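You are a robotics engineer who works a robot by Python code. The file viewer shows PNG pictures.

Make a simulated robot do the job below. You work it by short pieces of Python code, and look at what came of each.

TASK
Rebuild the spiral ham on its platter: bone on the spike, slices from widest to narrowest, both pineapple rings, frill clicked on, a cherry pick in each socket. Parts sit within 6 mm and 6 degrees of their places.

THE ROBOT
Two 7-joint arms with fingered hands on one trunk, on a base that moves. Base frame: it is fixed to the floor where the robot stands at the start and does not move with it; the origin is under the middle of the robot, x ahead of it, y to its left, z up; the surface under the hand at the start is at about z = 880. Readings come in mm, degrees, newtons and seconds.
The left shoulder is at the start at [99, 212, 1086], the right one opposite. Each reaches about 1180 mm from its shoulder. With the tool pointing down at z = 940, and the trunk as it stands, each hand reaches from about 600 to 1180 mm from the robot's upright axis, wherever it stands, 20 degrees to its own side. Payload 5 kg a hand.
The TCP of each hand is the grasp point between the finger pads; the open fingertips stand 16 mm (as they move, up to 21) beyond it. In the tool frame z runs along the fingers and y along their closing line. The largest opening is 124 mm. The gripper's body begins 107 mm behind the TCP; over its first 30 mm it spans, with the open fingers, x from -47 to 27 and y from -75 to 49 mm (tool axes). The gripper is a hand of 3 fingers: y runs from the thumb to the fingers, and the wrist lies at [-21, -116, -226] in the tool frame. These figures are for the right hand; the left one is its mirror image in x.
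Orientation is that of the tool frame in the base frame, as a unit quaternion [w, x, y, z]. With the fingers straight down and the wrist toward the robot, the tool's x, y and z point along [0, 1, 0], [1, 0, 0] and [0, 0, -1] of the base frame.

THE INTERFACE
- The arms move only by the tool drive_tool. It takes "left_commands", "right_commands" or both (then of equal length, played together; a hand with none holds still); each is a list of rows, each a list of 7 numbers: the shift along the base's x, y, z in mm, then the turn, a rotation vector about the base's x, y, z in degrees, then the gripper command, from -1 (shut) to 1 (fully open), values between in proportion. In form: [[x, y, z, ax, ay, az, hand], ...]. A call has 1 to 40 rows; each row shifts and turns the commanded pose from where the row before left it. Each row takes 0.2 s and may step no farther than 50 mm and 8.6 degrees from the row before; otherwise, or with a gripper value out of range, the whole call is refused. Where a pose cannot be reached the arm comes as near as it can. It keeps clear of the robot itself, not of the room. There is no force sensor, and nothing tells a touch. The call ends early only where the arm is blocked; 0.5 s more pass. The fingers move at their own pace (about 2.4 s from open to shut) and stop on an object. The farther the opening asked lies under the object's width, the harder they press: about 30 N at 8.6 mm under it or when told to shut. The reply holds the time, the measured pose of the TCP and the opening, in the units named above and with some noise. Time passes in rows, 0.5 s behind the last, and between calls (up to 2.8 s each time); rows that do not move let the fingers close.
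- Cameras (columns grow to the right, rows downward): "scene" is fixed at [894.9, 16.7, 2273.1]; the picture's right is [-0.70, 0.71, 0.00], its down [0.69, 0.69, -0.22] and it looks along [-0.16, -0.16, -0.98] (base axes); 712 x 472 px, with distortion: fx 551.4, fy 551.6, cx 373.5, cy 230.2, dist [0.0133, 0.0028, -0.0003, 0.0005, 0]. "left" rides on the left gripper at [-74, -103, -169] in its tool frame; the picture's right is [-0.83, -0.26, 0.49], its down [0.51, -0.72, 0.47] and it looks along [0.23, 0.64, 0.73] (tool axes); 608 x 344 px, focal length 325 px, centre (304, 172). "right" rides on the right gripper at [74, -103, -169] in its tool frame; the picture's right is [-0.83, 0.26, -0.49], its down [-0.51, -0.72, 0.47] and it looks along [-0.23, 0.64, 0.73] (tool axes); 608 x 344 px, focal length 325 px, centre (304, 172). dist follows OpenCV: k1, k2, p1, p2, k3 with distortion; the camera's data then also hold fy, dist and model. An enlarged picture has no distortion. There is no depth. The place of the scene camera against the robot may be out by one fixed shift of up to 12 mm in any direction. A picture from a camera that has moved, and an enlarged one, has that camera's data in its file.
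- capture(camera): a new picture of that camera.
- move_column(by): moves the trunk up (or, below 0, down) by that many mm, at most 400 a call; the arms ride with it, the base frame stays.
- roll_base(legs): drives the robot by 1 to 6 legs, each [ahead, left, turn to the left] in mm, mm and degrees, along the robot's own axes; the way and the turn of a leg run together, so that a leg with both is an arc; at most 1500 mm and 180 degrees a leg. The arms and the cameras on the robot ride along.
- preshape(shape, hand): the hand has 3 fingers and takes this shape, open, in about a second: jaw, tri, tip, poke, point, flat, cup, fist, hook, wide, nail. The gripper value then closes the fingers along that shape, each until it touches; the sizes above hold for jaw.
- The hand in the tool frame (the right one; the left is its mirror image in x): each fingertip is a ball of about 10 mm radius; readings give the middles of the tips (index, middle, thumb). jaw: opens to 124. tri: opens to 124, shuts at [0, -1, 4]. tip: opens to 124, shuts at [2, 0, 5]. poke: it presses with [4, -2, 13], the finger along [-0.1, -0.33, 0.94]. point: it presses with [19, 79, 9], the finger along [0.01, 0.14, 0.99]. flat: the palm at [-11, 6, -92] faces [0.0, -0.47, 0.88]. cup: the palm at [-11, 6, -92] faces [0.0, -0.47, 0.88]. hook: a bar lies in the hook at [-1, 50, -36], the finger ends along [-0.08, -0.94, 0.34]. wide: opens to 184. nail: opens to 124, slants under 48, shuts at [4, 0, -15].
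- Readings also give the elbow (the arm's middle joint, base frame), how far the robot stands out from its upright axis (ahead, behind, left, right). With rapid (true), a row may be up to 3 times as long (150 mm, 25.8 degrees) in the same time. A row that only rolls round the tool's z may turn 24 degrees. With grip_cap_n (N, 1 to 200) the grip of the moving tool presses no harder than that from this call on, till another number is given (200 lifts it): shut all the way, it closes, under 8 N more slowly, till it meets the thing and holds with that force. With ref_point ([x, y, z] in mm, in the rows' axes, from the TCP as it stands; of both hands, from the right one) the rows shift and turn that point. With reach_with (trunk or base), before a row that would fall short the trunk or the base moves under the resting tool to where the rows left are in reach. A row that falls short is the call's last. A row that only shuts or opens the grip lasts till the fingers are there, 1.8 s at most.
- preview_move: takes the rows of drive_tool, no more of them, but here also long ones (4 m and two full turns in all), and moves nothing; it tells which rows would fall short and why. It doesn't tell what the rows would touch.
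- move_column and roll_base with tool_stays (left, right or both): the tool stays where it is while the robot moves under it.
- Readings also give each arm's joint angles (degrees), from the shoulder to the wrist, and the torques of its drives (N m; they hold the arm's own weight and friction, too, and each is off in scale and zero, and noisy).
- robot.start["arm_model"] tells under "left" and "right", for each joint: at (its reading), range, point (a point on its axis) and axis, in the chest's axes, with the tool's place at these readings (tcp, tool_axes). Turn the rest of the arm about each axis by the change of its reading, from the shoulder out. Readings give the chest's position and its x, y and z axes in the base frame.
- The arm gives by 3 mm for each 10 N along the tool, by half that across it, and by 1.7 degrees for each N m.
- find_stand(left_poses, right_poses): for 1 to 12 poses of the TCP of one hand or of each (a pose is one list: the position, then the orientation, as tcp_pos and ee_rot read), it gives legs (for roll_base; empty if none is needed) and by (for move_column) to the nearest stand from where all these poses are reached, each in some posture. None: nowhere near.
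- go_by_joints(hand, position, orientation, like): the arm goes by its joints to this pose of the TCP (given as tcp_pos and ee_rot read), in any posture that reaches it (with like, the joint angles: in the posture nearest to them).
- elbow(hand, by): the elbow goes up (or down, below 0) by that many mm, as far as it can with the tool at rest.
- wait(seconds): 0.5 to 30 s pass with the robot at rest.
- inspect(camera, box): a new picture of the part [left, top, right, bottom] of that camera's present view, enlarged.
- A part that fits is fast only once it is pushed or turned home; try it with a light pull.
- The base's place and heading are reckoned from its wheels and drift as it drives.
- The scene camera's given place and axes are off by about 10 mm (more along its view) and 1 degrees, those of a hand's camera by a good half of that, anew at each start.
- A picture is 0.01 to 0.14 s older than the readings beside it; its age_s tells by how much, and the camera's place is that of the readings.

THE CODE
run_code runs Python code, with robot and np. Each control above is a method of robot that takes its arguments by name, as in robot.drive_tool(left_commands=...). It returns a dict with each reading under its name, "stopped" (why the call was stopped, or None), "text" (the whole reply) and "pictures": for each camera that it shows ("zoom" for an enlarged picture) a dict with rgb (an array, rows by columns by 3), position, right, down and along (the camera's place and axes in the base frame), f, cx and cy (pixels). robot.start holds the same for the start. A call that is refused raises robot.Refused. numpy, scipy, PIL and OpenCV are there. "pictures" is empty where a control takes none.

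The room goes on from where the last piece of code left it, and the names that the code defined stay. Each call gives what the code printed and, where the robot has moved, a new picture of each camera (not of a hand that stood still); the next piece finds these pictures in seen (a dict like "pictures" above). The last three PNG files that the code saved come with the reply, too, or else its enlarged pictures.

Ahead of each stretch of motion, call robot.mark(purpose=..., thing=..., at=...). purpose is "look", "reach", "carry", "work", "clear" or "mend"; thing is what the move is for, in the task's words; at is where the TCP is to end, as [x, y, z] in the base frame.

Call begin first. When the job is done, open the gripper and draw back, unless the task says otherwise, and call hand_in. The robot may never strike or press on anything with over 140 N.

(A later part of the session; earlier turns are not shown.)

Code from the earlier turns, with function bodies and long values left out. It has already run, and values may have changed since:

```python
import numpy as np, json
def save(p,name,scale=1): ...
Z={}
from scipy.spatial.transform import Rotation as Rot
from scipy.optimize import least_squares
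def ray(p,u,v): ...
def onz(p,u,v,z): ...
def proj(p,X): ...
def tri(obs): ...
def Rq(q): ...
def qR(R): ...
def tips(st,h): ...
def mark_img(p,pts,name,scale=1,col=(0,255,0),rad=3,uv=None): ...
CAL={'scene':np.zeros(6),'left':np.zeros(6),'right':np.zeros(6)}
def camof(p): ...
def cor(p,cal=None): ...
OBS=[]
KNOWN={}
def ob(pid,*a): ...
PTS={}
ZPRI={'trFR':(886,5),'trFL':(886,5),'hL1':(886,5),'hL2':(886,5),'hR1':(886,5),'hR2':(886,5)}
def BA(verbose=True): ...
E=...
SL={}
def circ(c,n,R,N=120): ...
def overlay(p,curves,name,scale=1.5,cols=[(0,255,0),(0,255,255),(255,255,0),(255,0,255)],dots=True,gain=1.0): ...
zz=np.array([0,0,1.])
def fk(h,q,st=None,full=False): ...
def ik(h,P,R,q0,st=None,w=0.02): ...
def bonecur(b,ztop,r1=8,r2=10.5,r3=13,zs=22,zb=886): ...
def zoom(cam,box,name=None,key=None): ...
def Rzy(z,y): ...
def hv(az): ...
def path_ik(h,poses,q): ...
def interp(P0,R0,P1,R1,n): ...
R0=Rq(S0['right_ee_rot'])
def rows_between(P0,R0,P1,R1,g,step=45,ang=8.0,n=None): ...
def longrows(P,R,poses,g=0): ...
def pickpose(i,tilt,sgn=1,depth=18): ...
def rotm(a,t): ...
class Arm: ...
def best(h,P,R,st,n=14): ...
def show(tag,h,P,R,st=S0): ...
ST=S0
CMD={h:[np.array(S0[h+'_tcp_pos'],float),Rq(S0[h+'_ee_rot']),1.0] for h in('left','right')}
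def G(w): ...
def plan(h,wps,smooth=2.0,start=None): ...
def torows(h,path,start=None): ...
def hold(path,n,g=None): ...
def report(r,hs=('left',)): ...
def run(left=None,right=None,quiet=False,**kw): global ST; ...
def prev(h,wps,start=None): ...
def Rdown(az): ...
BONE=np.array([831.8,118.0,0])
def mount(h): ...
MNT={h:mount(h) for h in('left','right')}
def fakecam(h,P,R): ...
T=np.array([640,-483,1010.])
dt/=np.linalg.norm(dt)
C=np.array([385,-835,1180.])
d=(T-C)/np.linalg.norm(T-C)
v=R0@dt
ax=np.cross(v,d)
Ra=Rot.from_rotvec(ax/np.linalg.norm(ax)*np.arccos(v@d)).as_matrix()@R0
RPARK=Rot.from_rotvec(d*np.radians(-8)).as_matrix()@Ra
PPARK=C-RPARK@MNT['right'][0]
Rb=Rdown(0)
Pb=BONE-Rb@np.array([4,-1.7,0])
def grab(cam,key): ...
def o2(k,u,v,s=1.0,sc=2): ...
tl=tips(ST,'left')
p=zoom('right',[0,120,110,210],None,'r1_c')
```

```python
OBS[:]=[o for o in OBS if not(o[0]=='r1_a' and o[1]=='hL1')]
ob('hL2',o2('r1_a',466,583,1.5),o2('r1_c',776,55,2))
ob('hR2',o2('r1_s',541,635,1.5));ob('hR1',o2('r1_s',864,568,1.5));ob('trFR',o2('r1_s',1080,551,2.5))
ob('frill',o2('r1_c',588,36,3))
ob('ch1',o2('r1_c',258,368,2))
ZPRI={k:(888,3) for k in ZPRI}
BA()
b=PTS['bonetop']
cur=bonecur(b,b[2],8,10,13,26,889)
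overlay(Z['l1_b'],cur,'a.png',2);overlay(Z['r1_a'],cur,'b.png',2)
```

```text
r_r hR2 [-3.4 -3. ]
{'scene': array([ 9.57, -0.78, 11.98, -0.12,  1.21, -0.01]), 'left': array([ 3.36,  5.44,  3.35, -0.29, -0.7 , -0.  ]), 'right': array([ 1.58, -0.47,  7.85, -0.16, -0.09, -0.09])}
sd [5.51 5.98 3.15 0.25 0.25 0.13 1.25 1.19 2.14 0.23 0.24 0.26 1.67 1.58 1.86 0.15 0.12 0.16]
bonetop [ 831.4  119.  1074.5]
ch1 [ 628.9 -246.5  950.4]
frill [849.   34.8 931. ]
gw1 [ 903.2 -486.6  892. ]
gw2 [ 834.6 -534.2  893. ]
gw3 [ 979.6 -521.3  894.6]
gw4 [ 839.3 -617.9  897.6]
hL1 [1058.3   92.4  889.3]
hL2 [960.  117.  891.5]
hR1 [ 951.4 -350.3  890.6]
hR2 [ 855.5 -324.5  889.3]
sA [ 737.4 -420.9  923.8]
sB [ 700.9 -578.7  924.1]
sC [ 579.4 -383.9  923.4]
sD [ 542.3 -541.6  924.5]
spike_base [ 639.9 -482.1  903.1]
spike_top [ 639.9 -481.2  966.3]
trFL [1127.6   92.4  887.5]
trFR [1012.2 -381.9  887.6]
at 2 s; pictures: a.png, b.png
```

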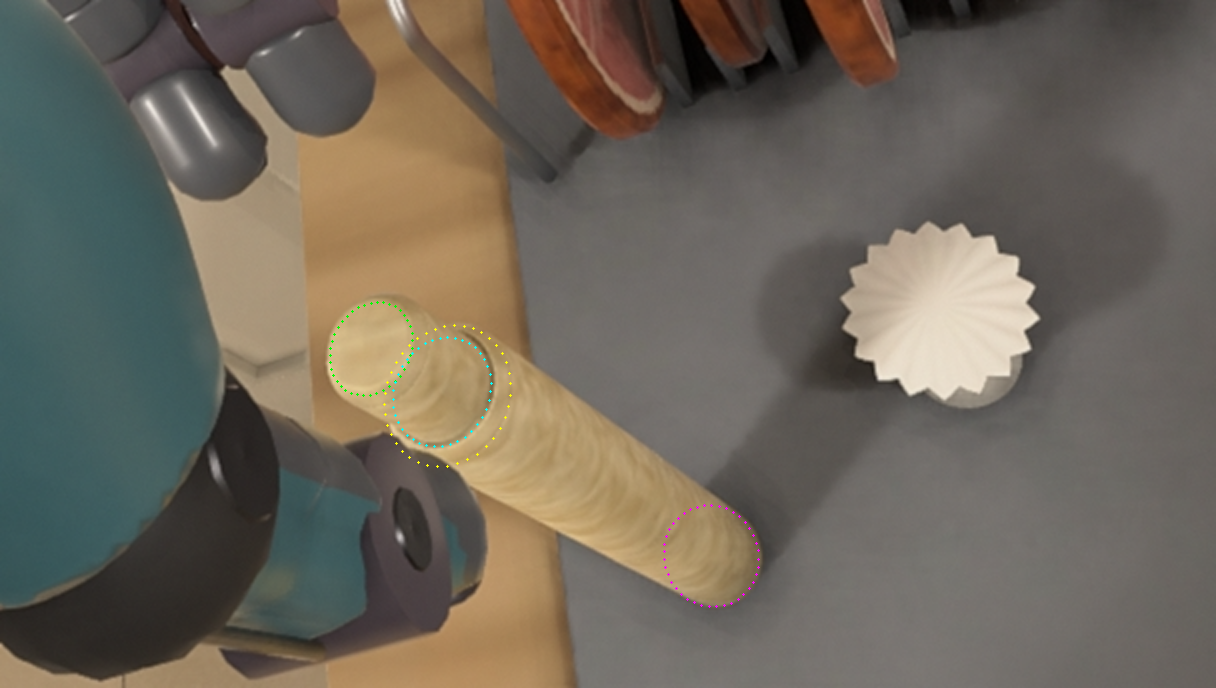

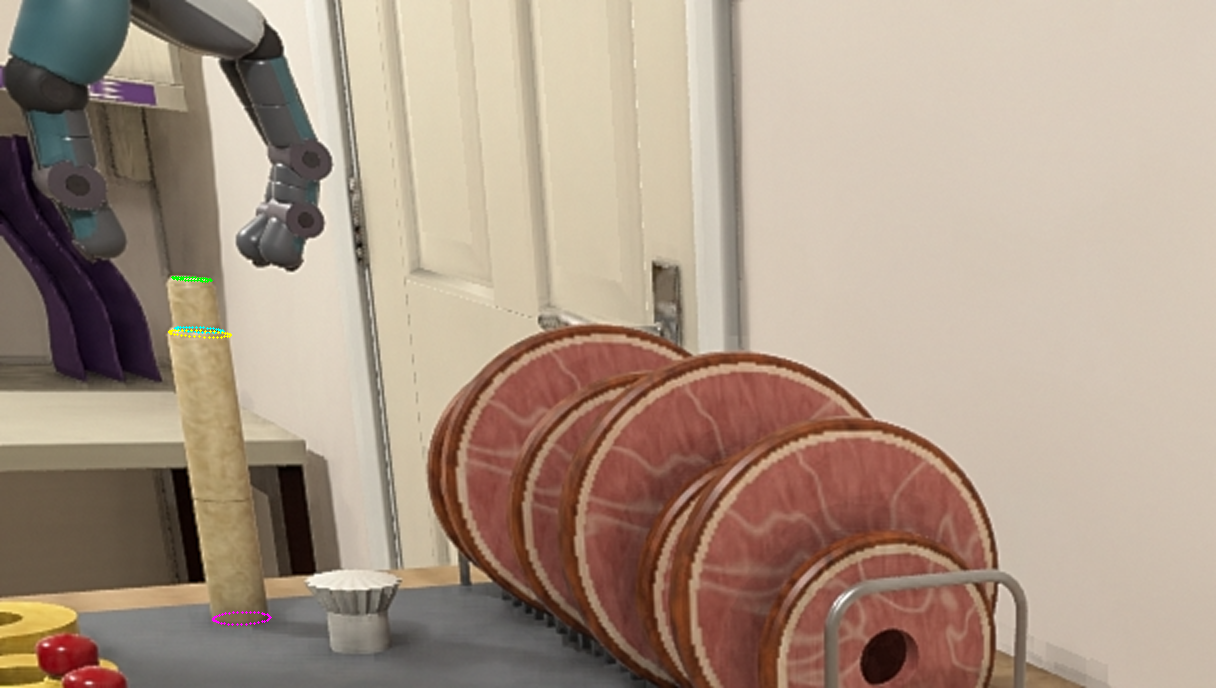

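```python
Pg=np.array([833.5,114.8,1031])
robot.mark(purpose='reach',thing='bone',at=list(map(float,Pg)))
path=plan('left',[(Pg,Rb,G(44),18)])
path=hold(path,1)+hold(path,1,-1)[-1:]
path=hold(path,2)
r=run(left=path,grip_cap_n=20)
p=zoom('right',[20,20,120,140],None,'tmp');save(p,'a.png',2)
p=zoom('left',[240,160,490,344],None,'l2_b');save(p,'b.png',2)
```

```text
t 6.0 stopped None chest [83.6, 0.1, 1096.2]
left tcp [ 832.2  113.5 1029.9] err [-1.3 -1.3 -1.1] rot err [ 0.1 -0.1  0. ] w 13.3
   q [117.5, 34.9, -56.2, 100.2, 54.7, -98.6, 51.4] elbow [506.3, 460.4, 1040.7] tips [[-9.1, 13.4, 5.3], [15.7, 16.9, 4.4], [0.1, -20.5, 3.3]]
   tq [42.83, 2.51, 17.19, 3.42, -0.4, 0.8, 0.14]
at 6 s; pictures: scene, left, a.png, b.png
```

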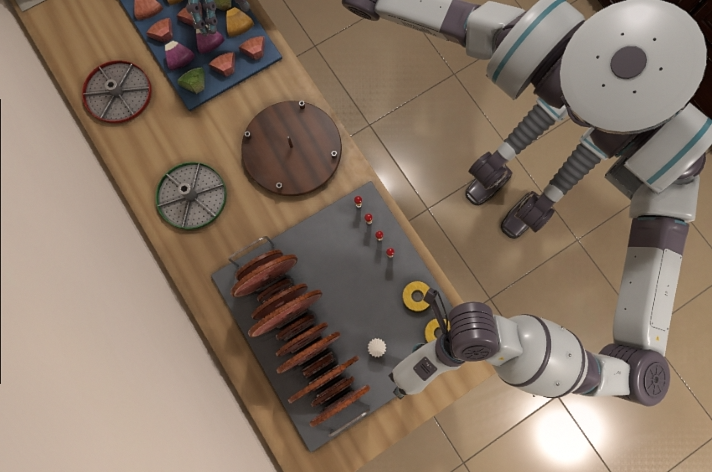

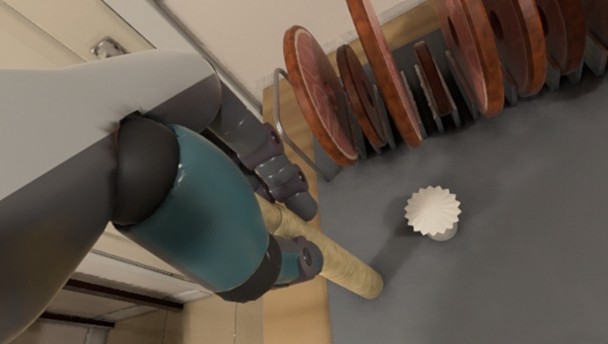

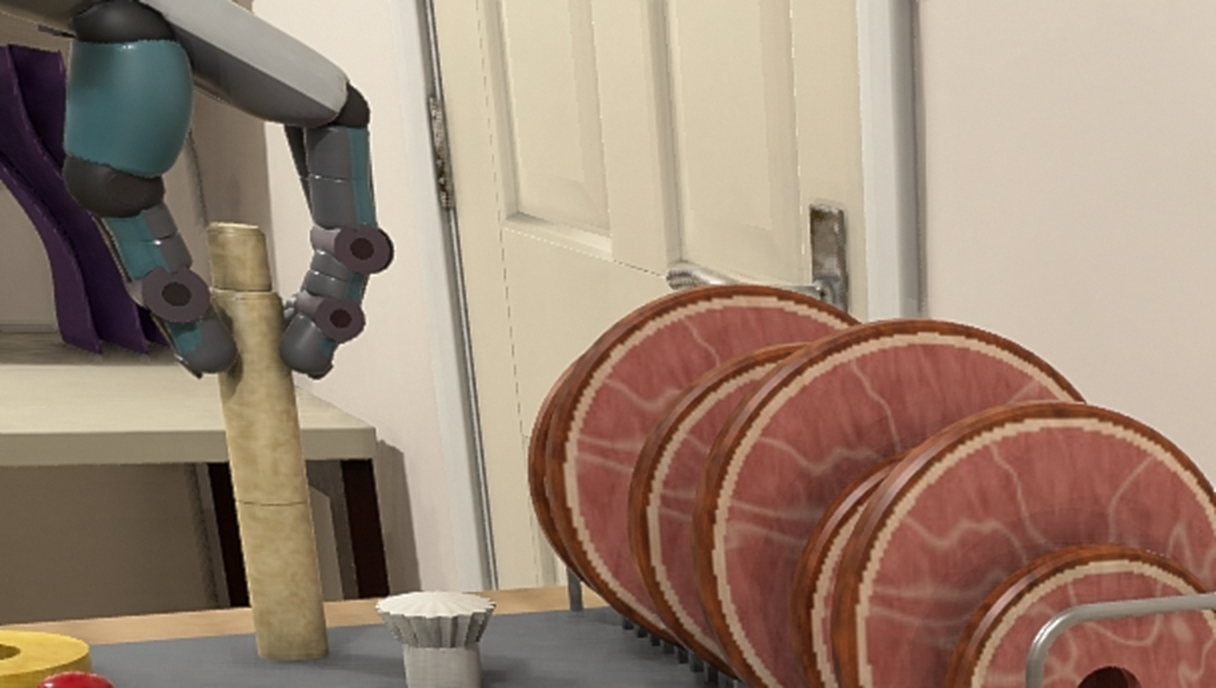

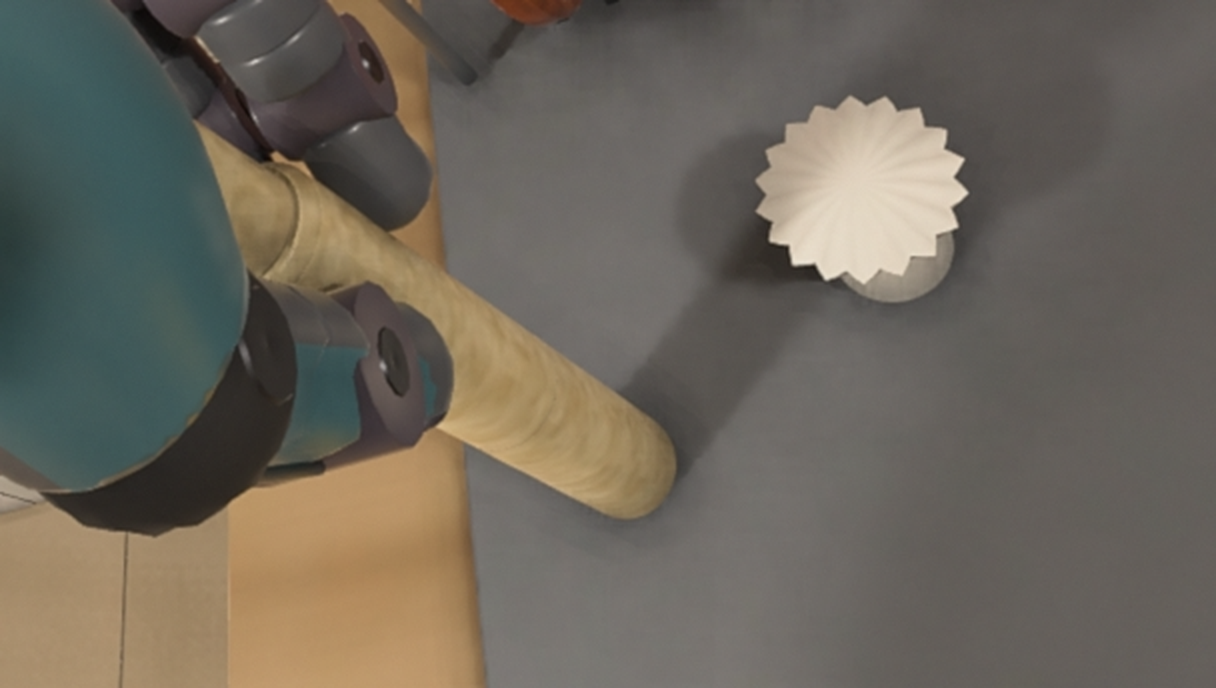

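```python
SP=np.array([639.9,-481.6,0]);Rs=Rdown(-55)
Ps=SP-Rs@np.array([5.5,-0.8,0])
robot.mark(purpose='carry',thing='bone onto the spike',at=list(map(float,Ps+zz*1044)))
r=run(left=plan('left',[(Pg+zz*30,Rb,-1,14),(Pg+zz*95,Rb,-1,28),(Ps+zz*1136,Rs,-1,40,6),(Ps+zz*1120,Rs,-1,10)],smooth=2.5))
p=zoom('right',[80,90,200,260],None,'r3_b');save(p,'a.png',2)
p=zoom('left',[290,220,470,344],None,'l3_b');save(p,'b.png',2)
p=zoom('scene',[230,90,355,205],None,'s3_b');save(p,'c.png',1.5)
```

```text
t 11.5 stopped None chest [83.2, -0.2, 1098.4]
left tcp [ 635.3 -486.2 1120.4] err [-0.6 -0.8  0.4] rot err [0.1 0.1 0.1] w 12.9
   q [149.5, -15.4, -83.8, 66.3, 92.1, -66.5, 32.2] elbow [511.6, 50.5, 1270.2] tips [[-9.1, 13.4, 5.3], [15.7, 16.9, 4.4], [0.1, -20.5, 3.3]]
   tq [39.47, 11.1, 18.74, -3.71, -0.12, 1.13, 0.16]
at 11 s; pictures: scene, left, a.png, b.png, c.png
```

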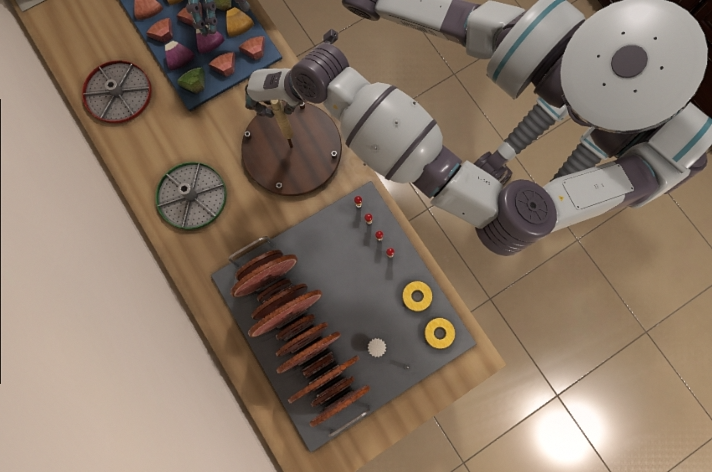

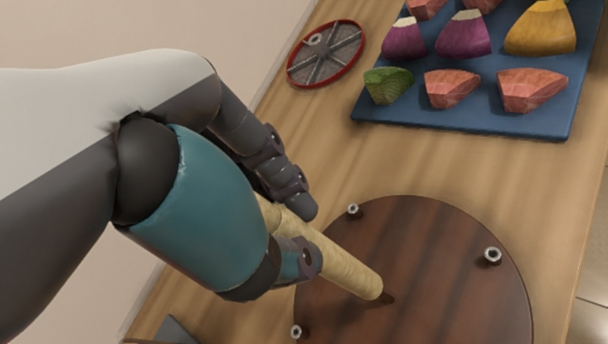

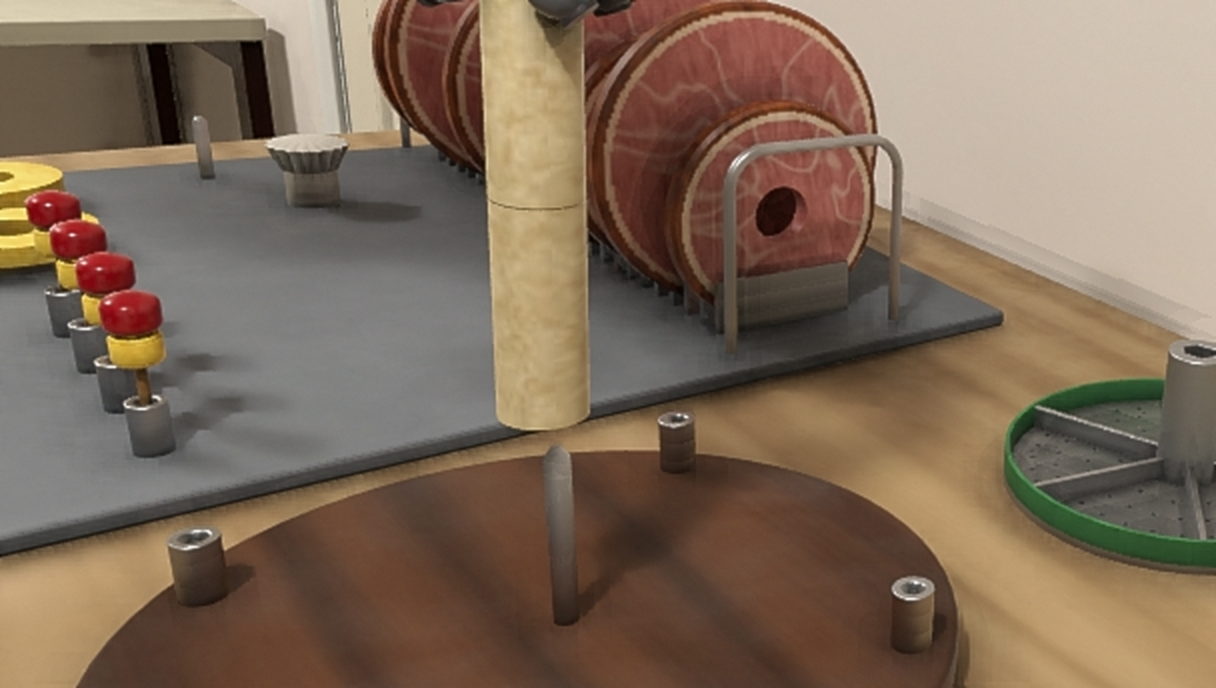

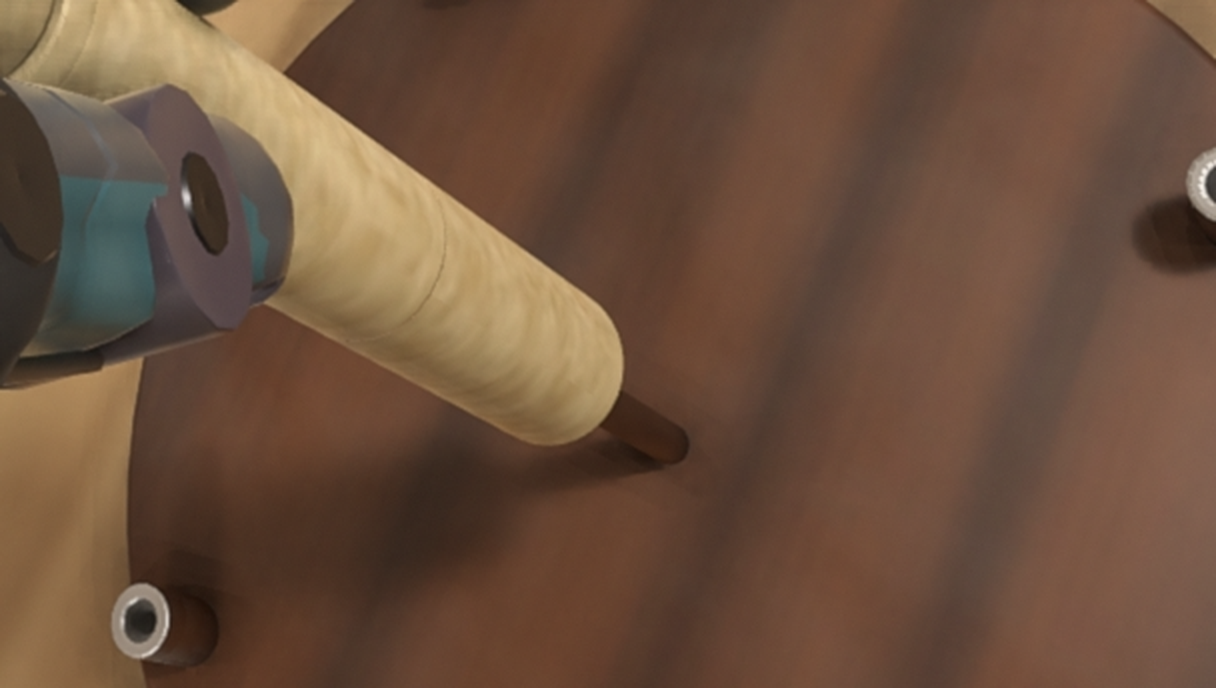

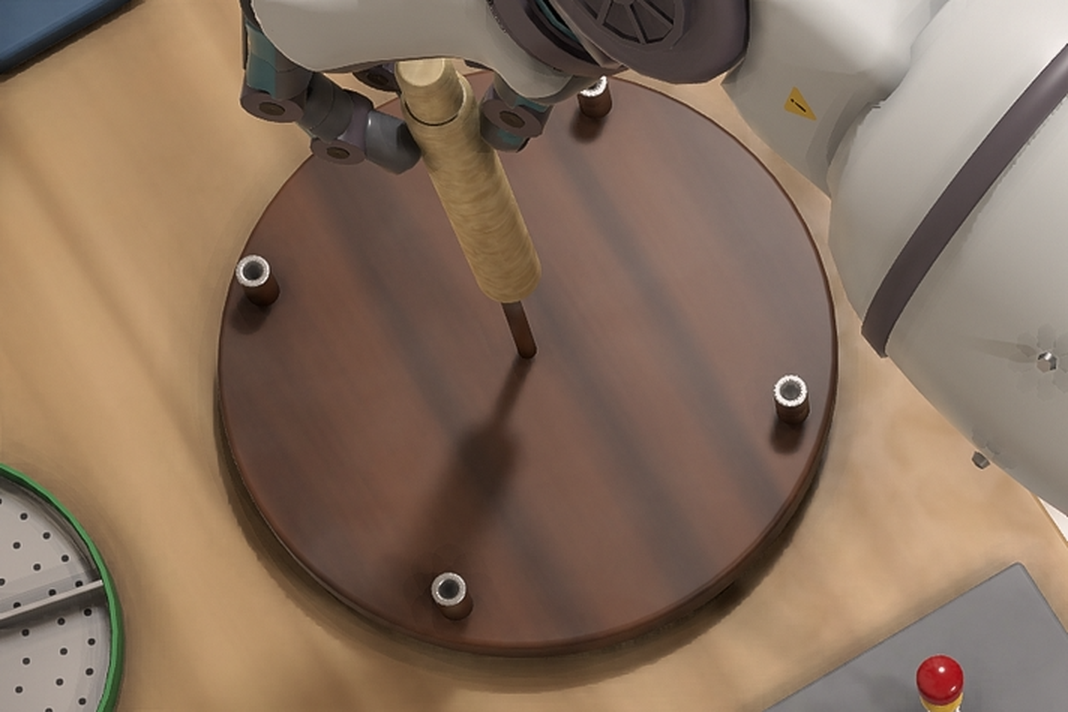

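```python
p=zoom('right',[90,165,190,222],None,'r3_c');save(p,'a.png',2)
p=zoom('left',[280,195,510,344],None,'l3_c');save(p,'b.png',2)
p=zoom('scene',[235,95,345,170],None,'s3_c');save(p,'c.png',1.7)
print(Z['r3_c']['position'],Z['r1_p']['position'])
```

```text
[ 383.6 -833.3 1178.4] [ 384.  -832.9 1178.3]
at 11 s; pictures: a.png, b.png, c.png
```

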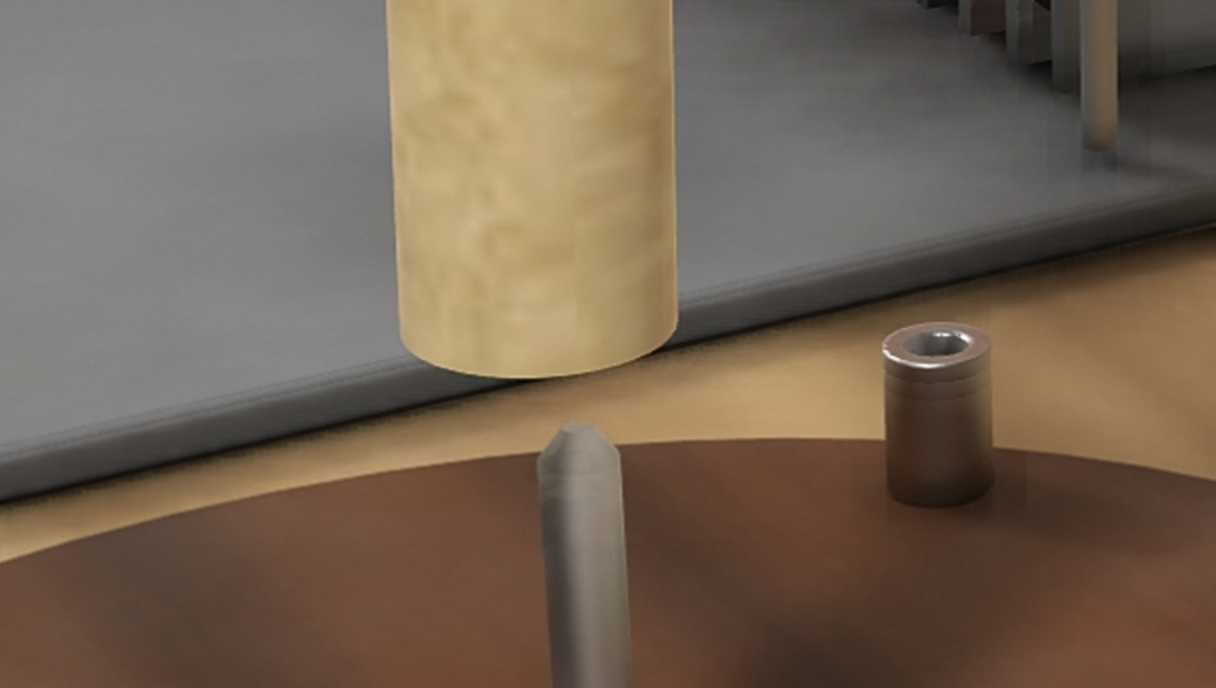

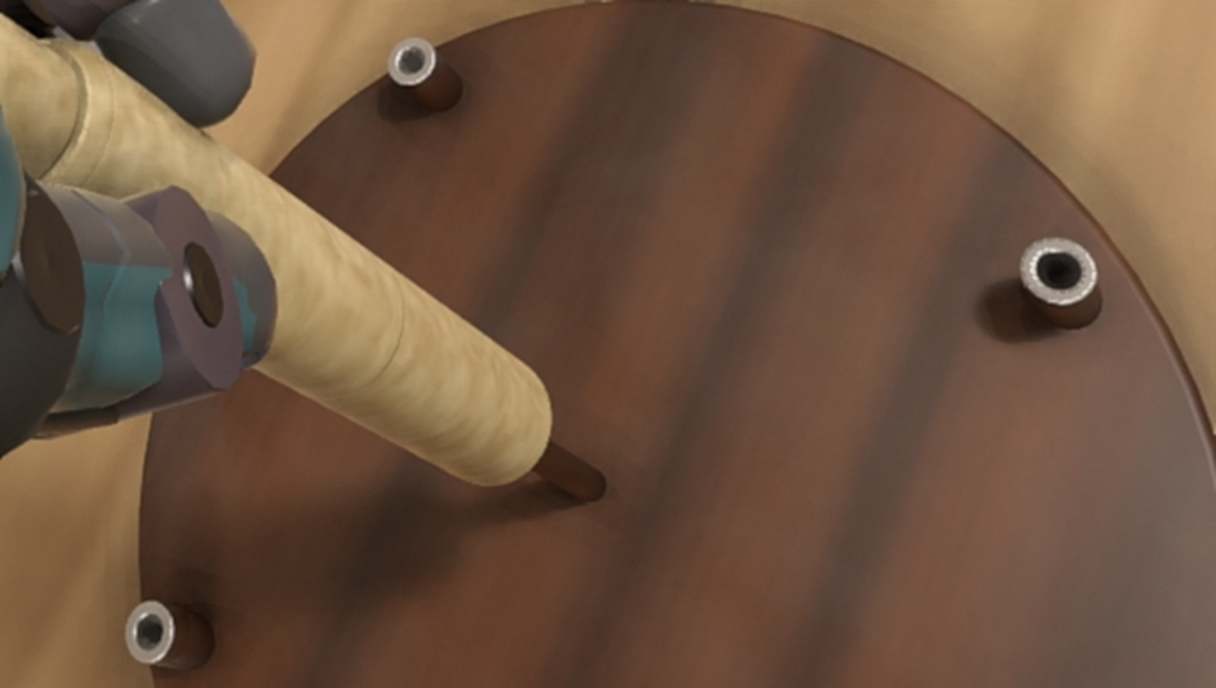

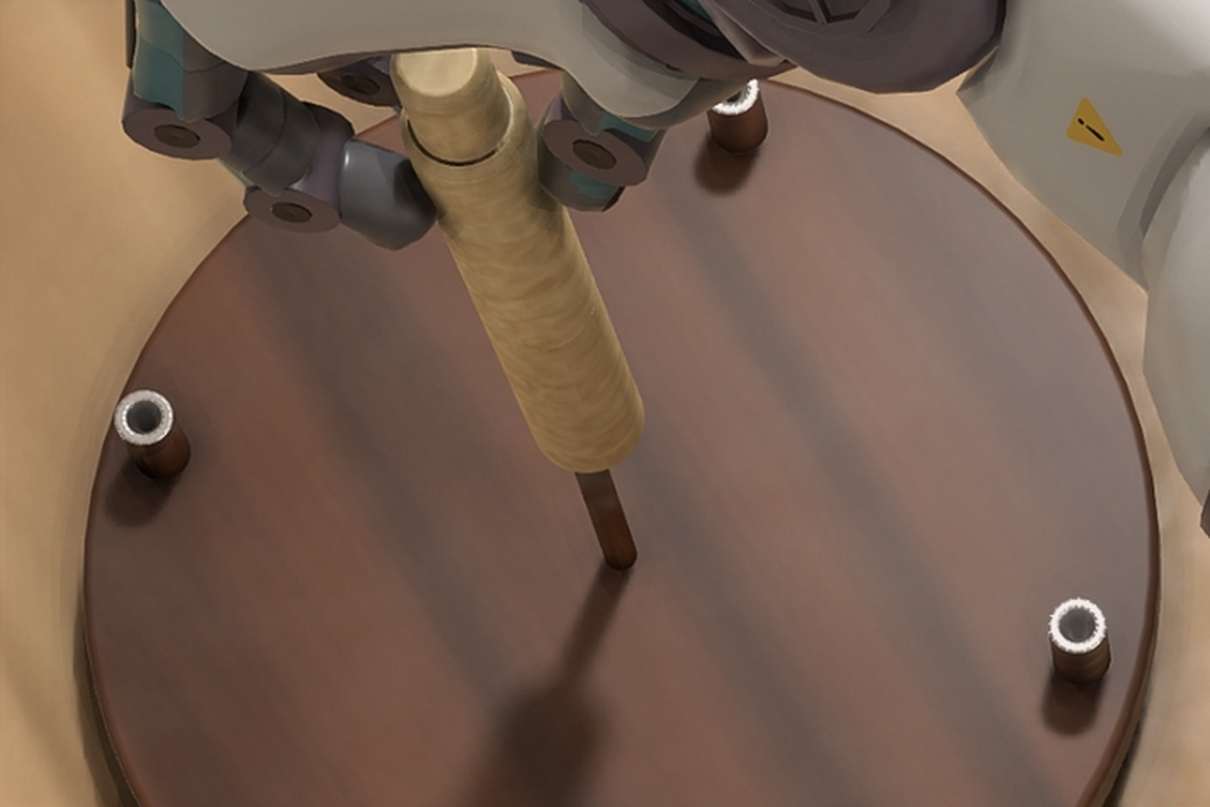

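```python
def BA(verbose=True):
    ids=sorted({o[1] for o in OBS}-set(KNOWN))
    for i in ids:
        if i not in PTS: PTS[i]=tri([(cor(Z[o[0]]),o[2],o[3]) for o in OBS if o[1]==i])[0]
    keys=sorted({o[0] for o in OBS});hk=[k for k in keys if Z[k]['cam']!='scene']
    x0=np.concatenate([CAL['scene'],CAL['left'],CAL['right']]+[PTS[i] for i in ids]+[np.zeros(6*len(hk))])
    sig=np.array([10,10,14,.8,.8,.8]+[4,4,4,.5,.5,.5]*2);n=18+3*len(ids);sn=np.tile([.5,.5,.5,.08,.08,.08],len(hk))
    byk={k:[o for o in OBS if o[0]==k] for k in keys}
    def f(x,det=False):
        cal={'scene':x[:6],'left':x[6:12],'right':x[12:18]}
        P=dict(zip(ids,x[18:n].reshape(-1,3))); P.update(KNOWN);N=dict(zip(hk,x[n:].reshape(-1,6)))
        r=[x[:18]/sig,x[n:]/sn]
        for k in keys:
            c=Z[k]['cam'];C=cor(Z[k],{c:cal[c]+N.get(k,0)});oo=byk[k]
            e=proj(C,np.array([P[o[1]] for o in oo]))-np.array([o[2:4] for o in oo]);s=np.array([o[4] for o in oo])[:,None]
            if det:
                for o,ee in zip(oo,e):
                    if np.linalg.norm(ee/o[4])>1.8: print('  res',k,o[1],ee)
            r.append((e/s).ravel())
        for i,(z,s) in ZPRI.items():
            if i in P: r.append([(P[i][2]-z)/s])
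        return np.concatenate(r)
    s=least_squares(f,x0,loss='soft_l1',f_scale=2,max_nfev=12)
    x=s.x; CAL.update(scene=x[:6],left=x[6:12],right=x[12:18]); PTS.update(zip(ids,x[18:n].reshape(-1,3)))
    if verbose:
        f(x,True)
        with np.printoptions(precision=2): print(CAL)
        print({i:PTS[i].round(1).tolist() for i in ids})
ob('sA',o2('l3_c',150,633,.7),o2('r3_c',936,346,1));ob('sB',o2('l3_c',412,62,.7),o2('s3_c',144,417,1,1.7));ob('sD',o2('l3_c',1059,271,.7));ob('sC',o2('s3_c',1078,626,1,1.7))
ob('spike_base',o2('l3_c',590,485,1),o2('s3_c',621,555,1,1.7));ob('spike_top',o2('r3_c',578,428,1))
ob('bb3',o2('r3_c',538.5,323,1),o2('l3_c',493,420,1.5),o2('s3_c',590,421,1.5,1.7))
ob('frill',o2('l2_b',861,188,2));ob('hL2',o2('l2_b',466,75,1.5))
BA()
print('offset',PTS['spike_top']-PTS['bb3'],PTS['spike_base']-PTS['bb3'],'socket mean',np.mean([PTS[k] for k in('sA','sB','sC','sD')],0))
Pt=np.array(ST['left_tcp_pos']);Rt=Rq(ST['left_ee_rot']);print('bottom in tool',Rt.T@(PTS['bb3']-Pt))
bb=PTS['bb3']
cur=[circ(bb,zz,12.5,40),circ(bb+zz*160,zz,12.5,40),circ(bb+zz*66,zz,12.5,40)]
overlay(Z['l3_c'],cur,'a.png',2);overlay(Z['s3_c'],cur,'b.png',1.7);overlay(Z['r3_b'],cur,'c.png',2)
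```

```text
{'scene': array([ 8.98, -1.43, 11.57, -0.15,  1.25, -0.02]), 'left': array([ 3.25,  5.91,  3.13, -0.16, -0.64,  0.21]), 'right': array([ 1.41,  0.52,  8.35, -0.1 , -0.1 , -0.05])}
{'bb3': [635.9, -481.2, 979.9], 'bonetop': [831.4, 119.1, 1074.7], 'ch1': [628.7, -246.8, 950.2], 'frill': [848.6, 35.3, 930.8], 'gw1': [903.2, -486.5, 891.8], 'gw2': [834.5, -534.1, 892.8], 'gw3': [979.6, -521.2, 894.4], 'gw4': [839.3, -617.9, 897.4], 'hL1': [1058.3, 92.5, 889.3], 'hL2': [959.9, 117.3, 892.4], 'hR1': [951.4, -350.2, 889.8], 'hR2': [855.4, -324.5, 888.6], 'sA': [737.3, -420.9, 922.9], 'sB': [700.0, -578.8, 923.8], 'sC': [579.1, -383.8, 922.8], 'sD': [542.0, -541.8, 924.1], 'spike_base': [639.8, -481.3, 902.1], 'spike_top': [639.7, -481.2, 966.1], 'trFL': [1127.6, 92.6, 887.6], 'trFR': [1012.2, -381.9, 887.1]}
offset [  3.8  -0.  -13.7] [  3.9  -0.2 -77.8] socket mean [ 639.6 -481.3  923.4]
bottom in tool [  3.5  -3.4 140.5]
at 11 s; pictures: a.png, b.png, c.png
```

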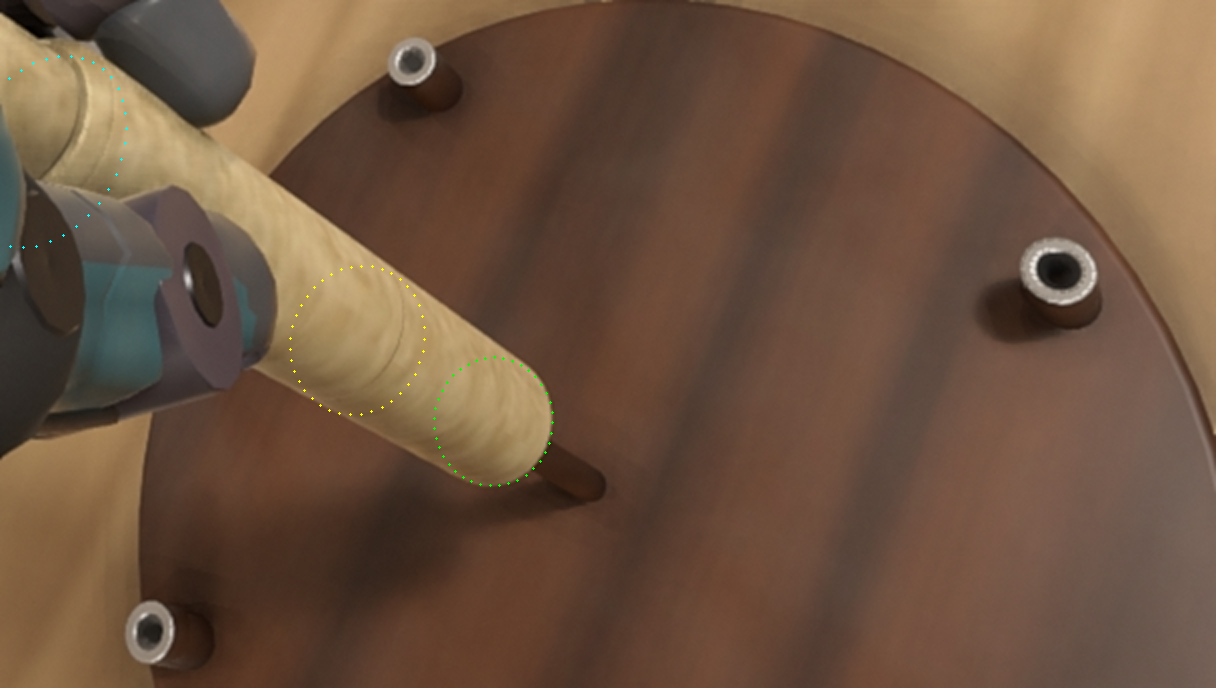

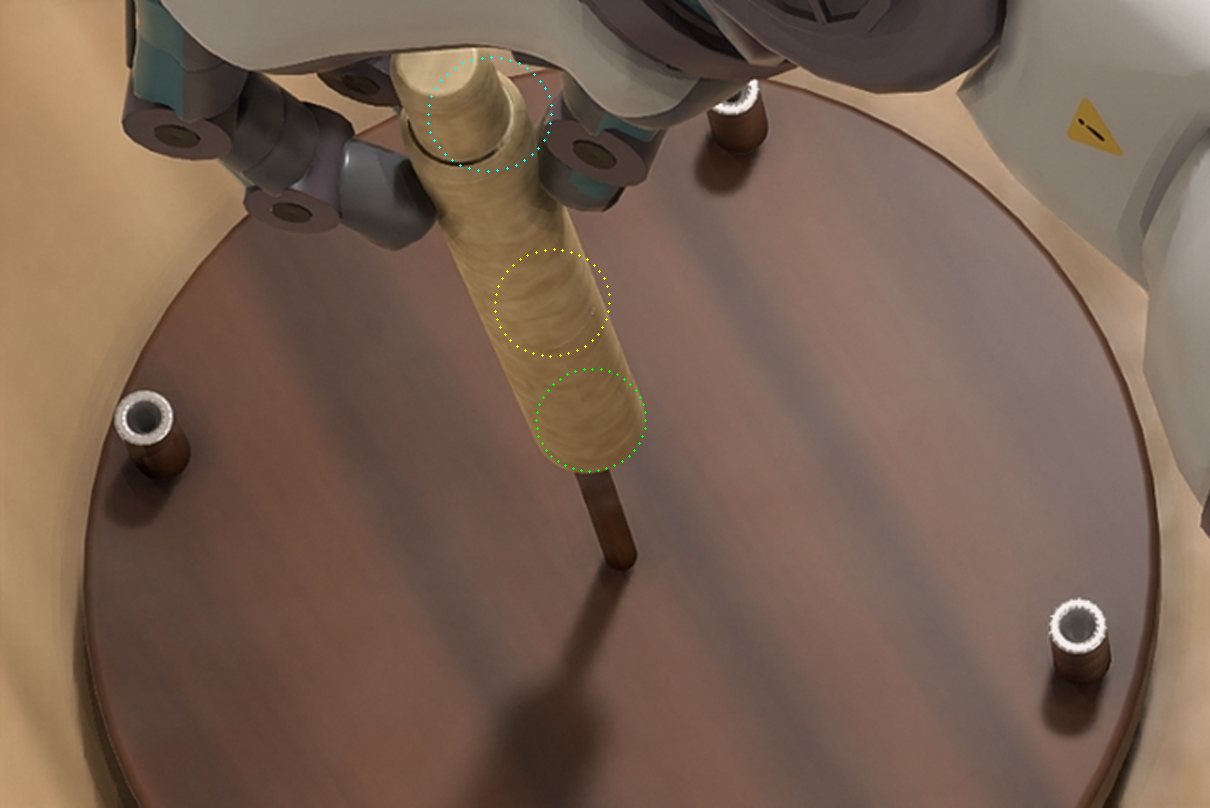

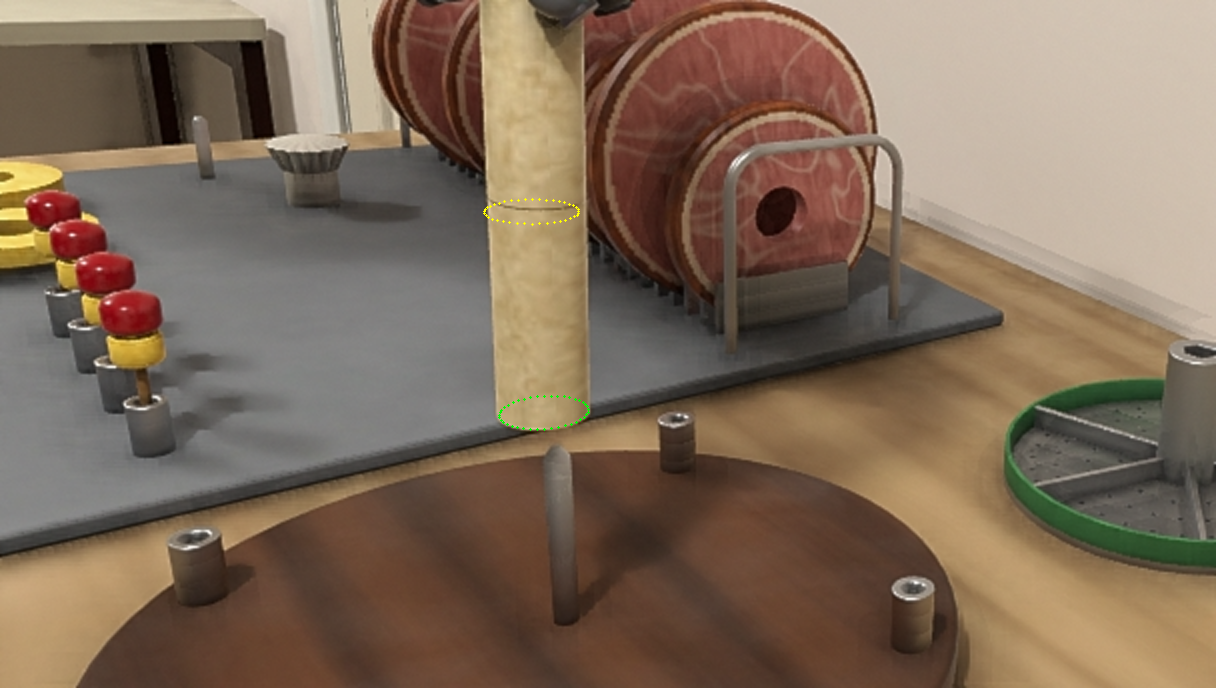

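```python
top=np.array([639.5,-483.3,1116.]);ax=top-bb;ax/=np.linalg.norm(ax)
w=np.cross(ax,zz);dR=Rot.from_rotvec(w).as_matrix()
Pc,Rc,_=CMD['left']
newbb=Pt+dR@(bb-Pt);shift=np.array([639.7,-481.2,0])-newbb;shift[2]=0
print(np.degrees(w),shift)
P1=Pc+shift;R1=dR@Rc
r=run(left=plan('left',[(P1-zz*6,R1,-1,5,1.2),(P1-zz*27,R1,-1,7)],smooth=1))
p=zoom('right',[80,90,200,260],None,'r4_b');save(p,'a.png',2)
p=zoom('scene',[235,95,345,170],None,'s4_c');save(p,'c.png',1.5)
```

```text
[-0.9 -1.5  0. ] [0.1 2.2 0. ]
t 13.0 stopped None chest [82.8, -0.4, 1096.6]
left tcp [ 635.8 -483.5 1093.4] err [-0.1 -0.3  0.4] rot err [0.1 0.1 0.2] w 13.0
   q [148.6, -13.9, -86.1, 70.6, 89.2, -63.3, 35.4] elbow [522.1, 64.1, 1260.3] tips [[-9.1, 13.4, 5.3], [14.9, 17.1, 4.6], [0.1, -20.5, 3.3]]
   tq [40.77, 12.69, 18.37, -2.84, -0.27, 0.96, 0.11]
at 13 s; pictures: scene, left, a.png, c.png
```

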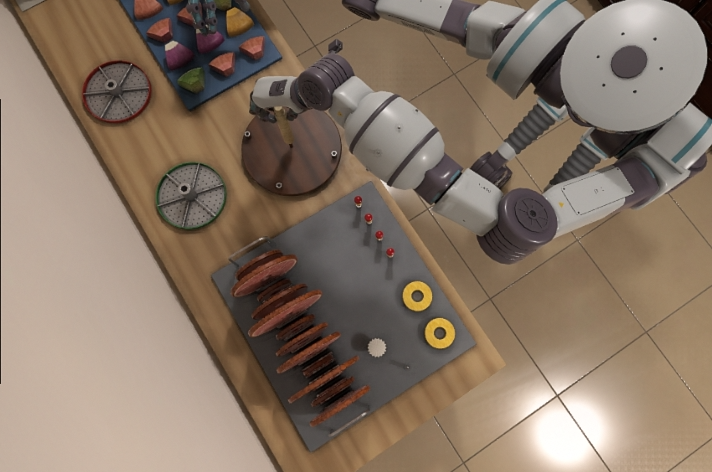

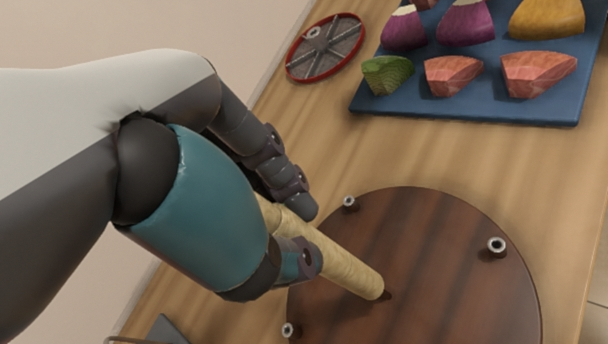

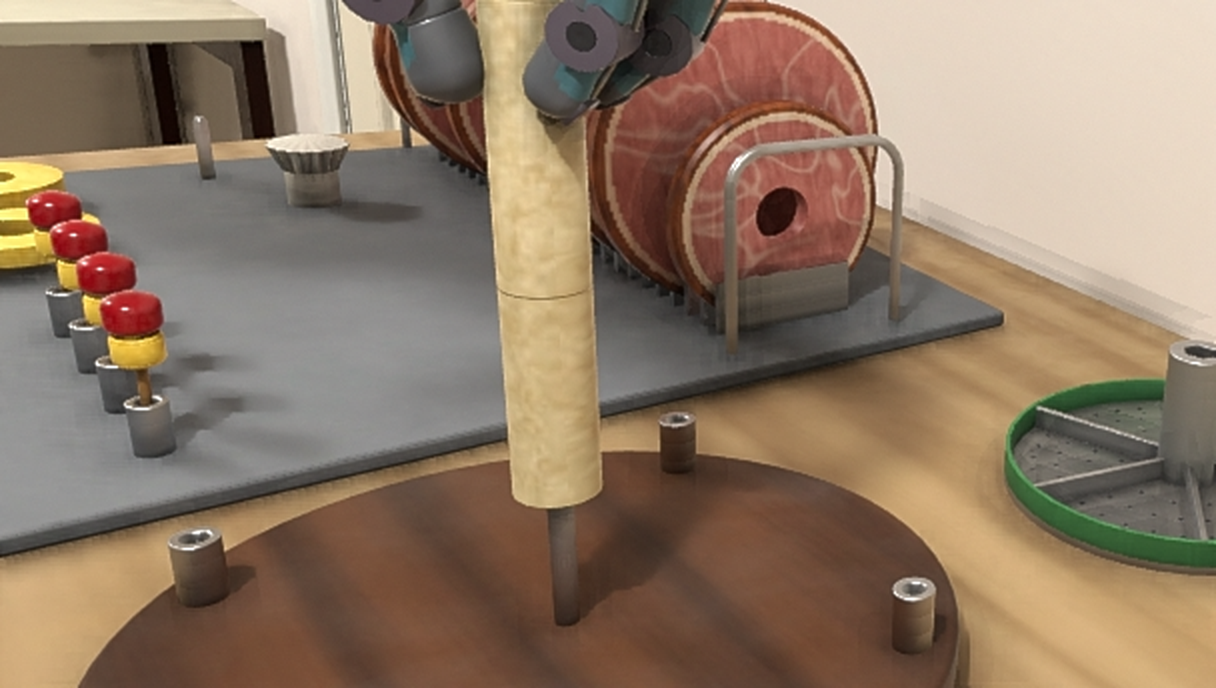

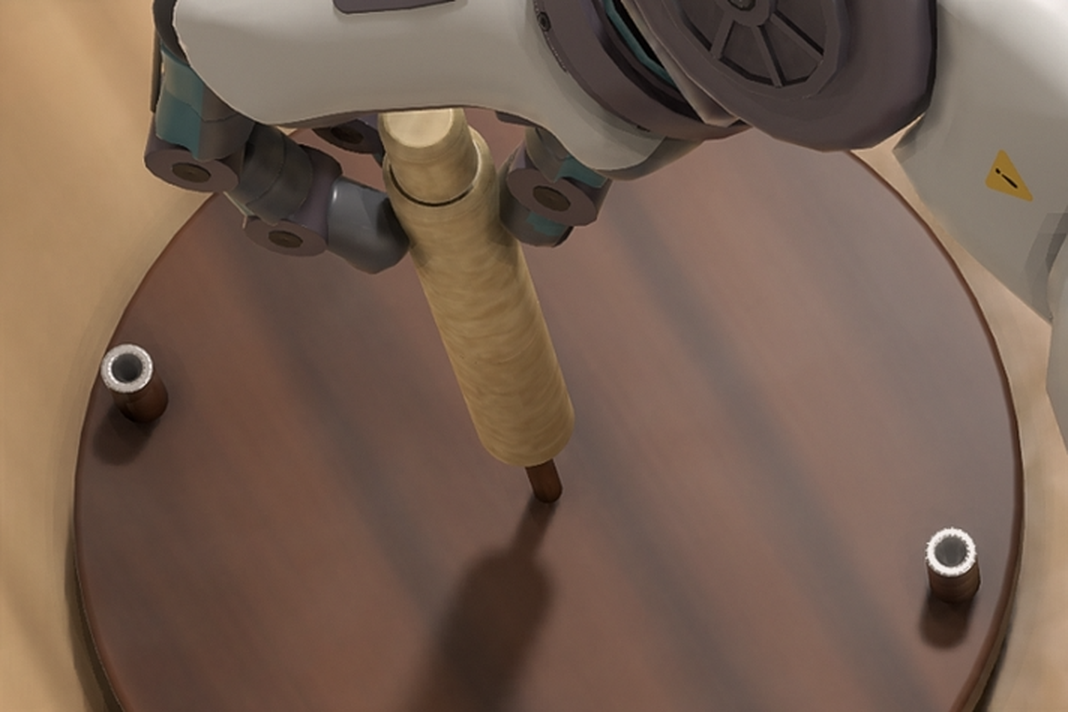

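```python
r=run(left=plan('left',[(P1-zz*70,R1,-1,12),(P1-zz*80.5,R1,-1,4)],smooth=1))
p=zoom('right',[80,90,200,260],None,'r5_b');save(p,'a.png',2)
```

```text
t 14.9 stopped None chest [83.6, 0.8, 1098.1]
left tcp [ 634.1 -483.2 1042.5] err [-1.8  0.   3. ] rot err [0.1 0.1 0.2] w 13.0
   q [146.1, -13.4, -89.5, 73.9, 86.3, -60.0, 38.6] elbow [528.1, 67.3, 1241.9] tips [[-9.4, 12.2, 5.4], [14.9, 17.1, 4.6], [0.1, -20.5, 3.3]]
   tq [38.55, 8.51, 16.32, -2.8, -0.02, 0.7, 0.28]
at 15 s; pictures: scene, left, a.png
```

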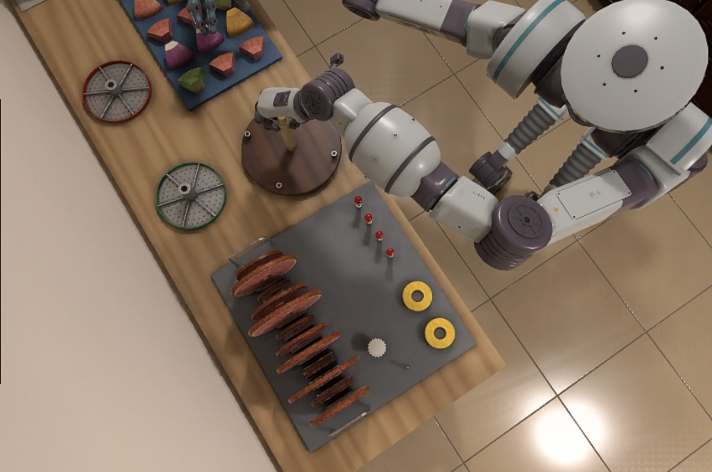

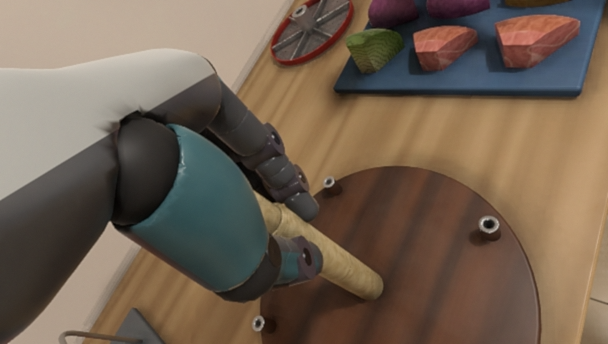

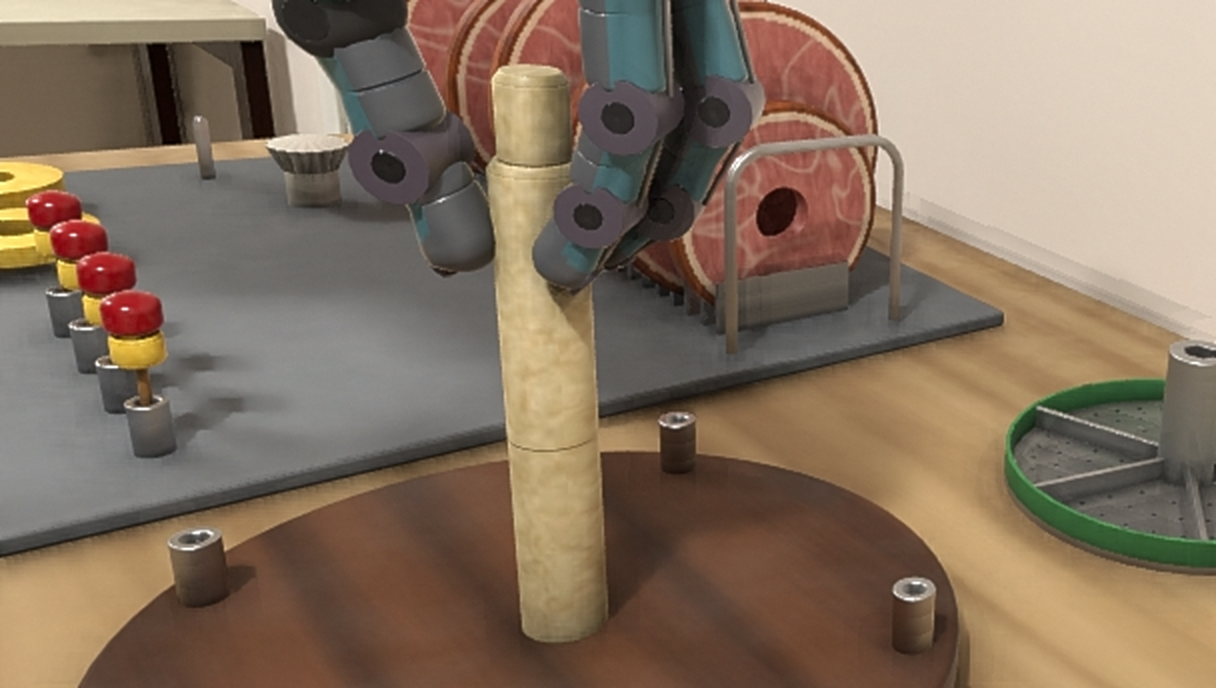

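```python
ZT=888.5
for i,(k,e1,e2) in E.items():
    p=cor(Z[k]); R=60
    for _ in range(5):
        A=onz(p,*e1,ZT+R);B=onz(p,*e2,ZT+R);R=np.linalg.norm(A-B)/2
    SL[i]=dict(c=(A+B)/2,R=R)
cs=np.array([SL[i]['c'][:2] for i in range(1,13)])
lin=np.polyfit(np.arange(1,13),cs,1);print(lin,np.linalg.norm(lin[0]),np.degrees(np.arctan2(lin[0][0],lin[0][1])))
nn=np.append(lin[0]/np.linalg.norm(lin[0]),0);aa=np.array([nn[1],-nn[0],0])
for i in SL: SL[i]['c'][:2]=lin[0]*i+lin[1];print(i,SL[i]['c'],round(2*SL[i]['R'],1))
cur=[np.vstack([circ(s['c']+nn*d,nn,s['R']-1,60) for d in(-6,6)]) for s in SL.values()]
overlay(Z['r1_a'],[np.vstack([circ(s['c'],nn,s['R'],80)]) for s in SL.values()],'a.png',2)
overlay(Z['r1_s'],[circ(SL[1]['c']-nn*6,nn,SL[1]['R']-2,80),circ(SL[1]['c']-nn*6,nn,15,40),circ(SL[2]['c']-nn*6,nn,SL[2]['R']-2,80)],'b.png',2)
overlay(Z['l_r1'],cur,'c.png',2)
```

```text
[[   8.1   33.3]
 [ 902.2 -333.9]] 34.27095114591726 13.661124373620007
1 [ 910.2 -300.6  950.3] 123.6
2 [ 918.3 -267.3  974.5] 172.0
3 [ 926.4 -233.9  933.2] 89.4
4 [ 934.5 -200.6  960.4] 143.9
5 [ 942.6 -167.3  982.4] 187.9
6 [ 950.7 -134.   938.8] 100.6
7 [ 958.8 -100.7  954.7] 132.3
8 [966.9 -67.4 969.1] 161.2
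9 [975.  -34.1 927.1] 77.2
10 [983.1  -0.8 978.5] 180.0
11 [991.2  32.5 944.3] 111.7
12 [999.3  65.8 964.7] 152.4
at 15 s; pictures: a.png, b.png, c.png
```

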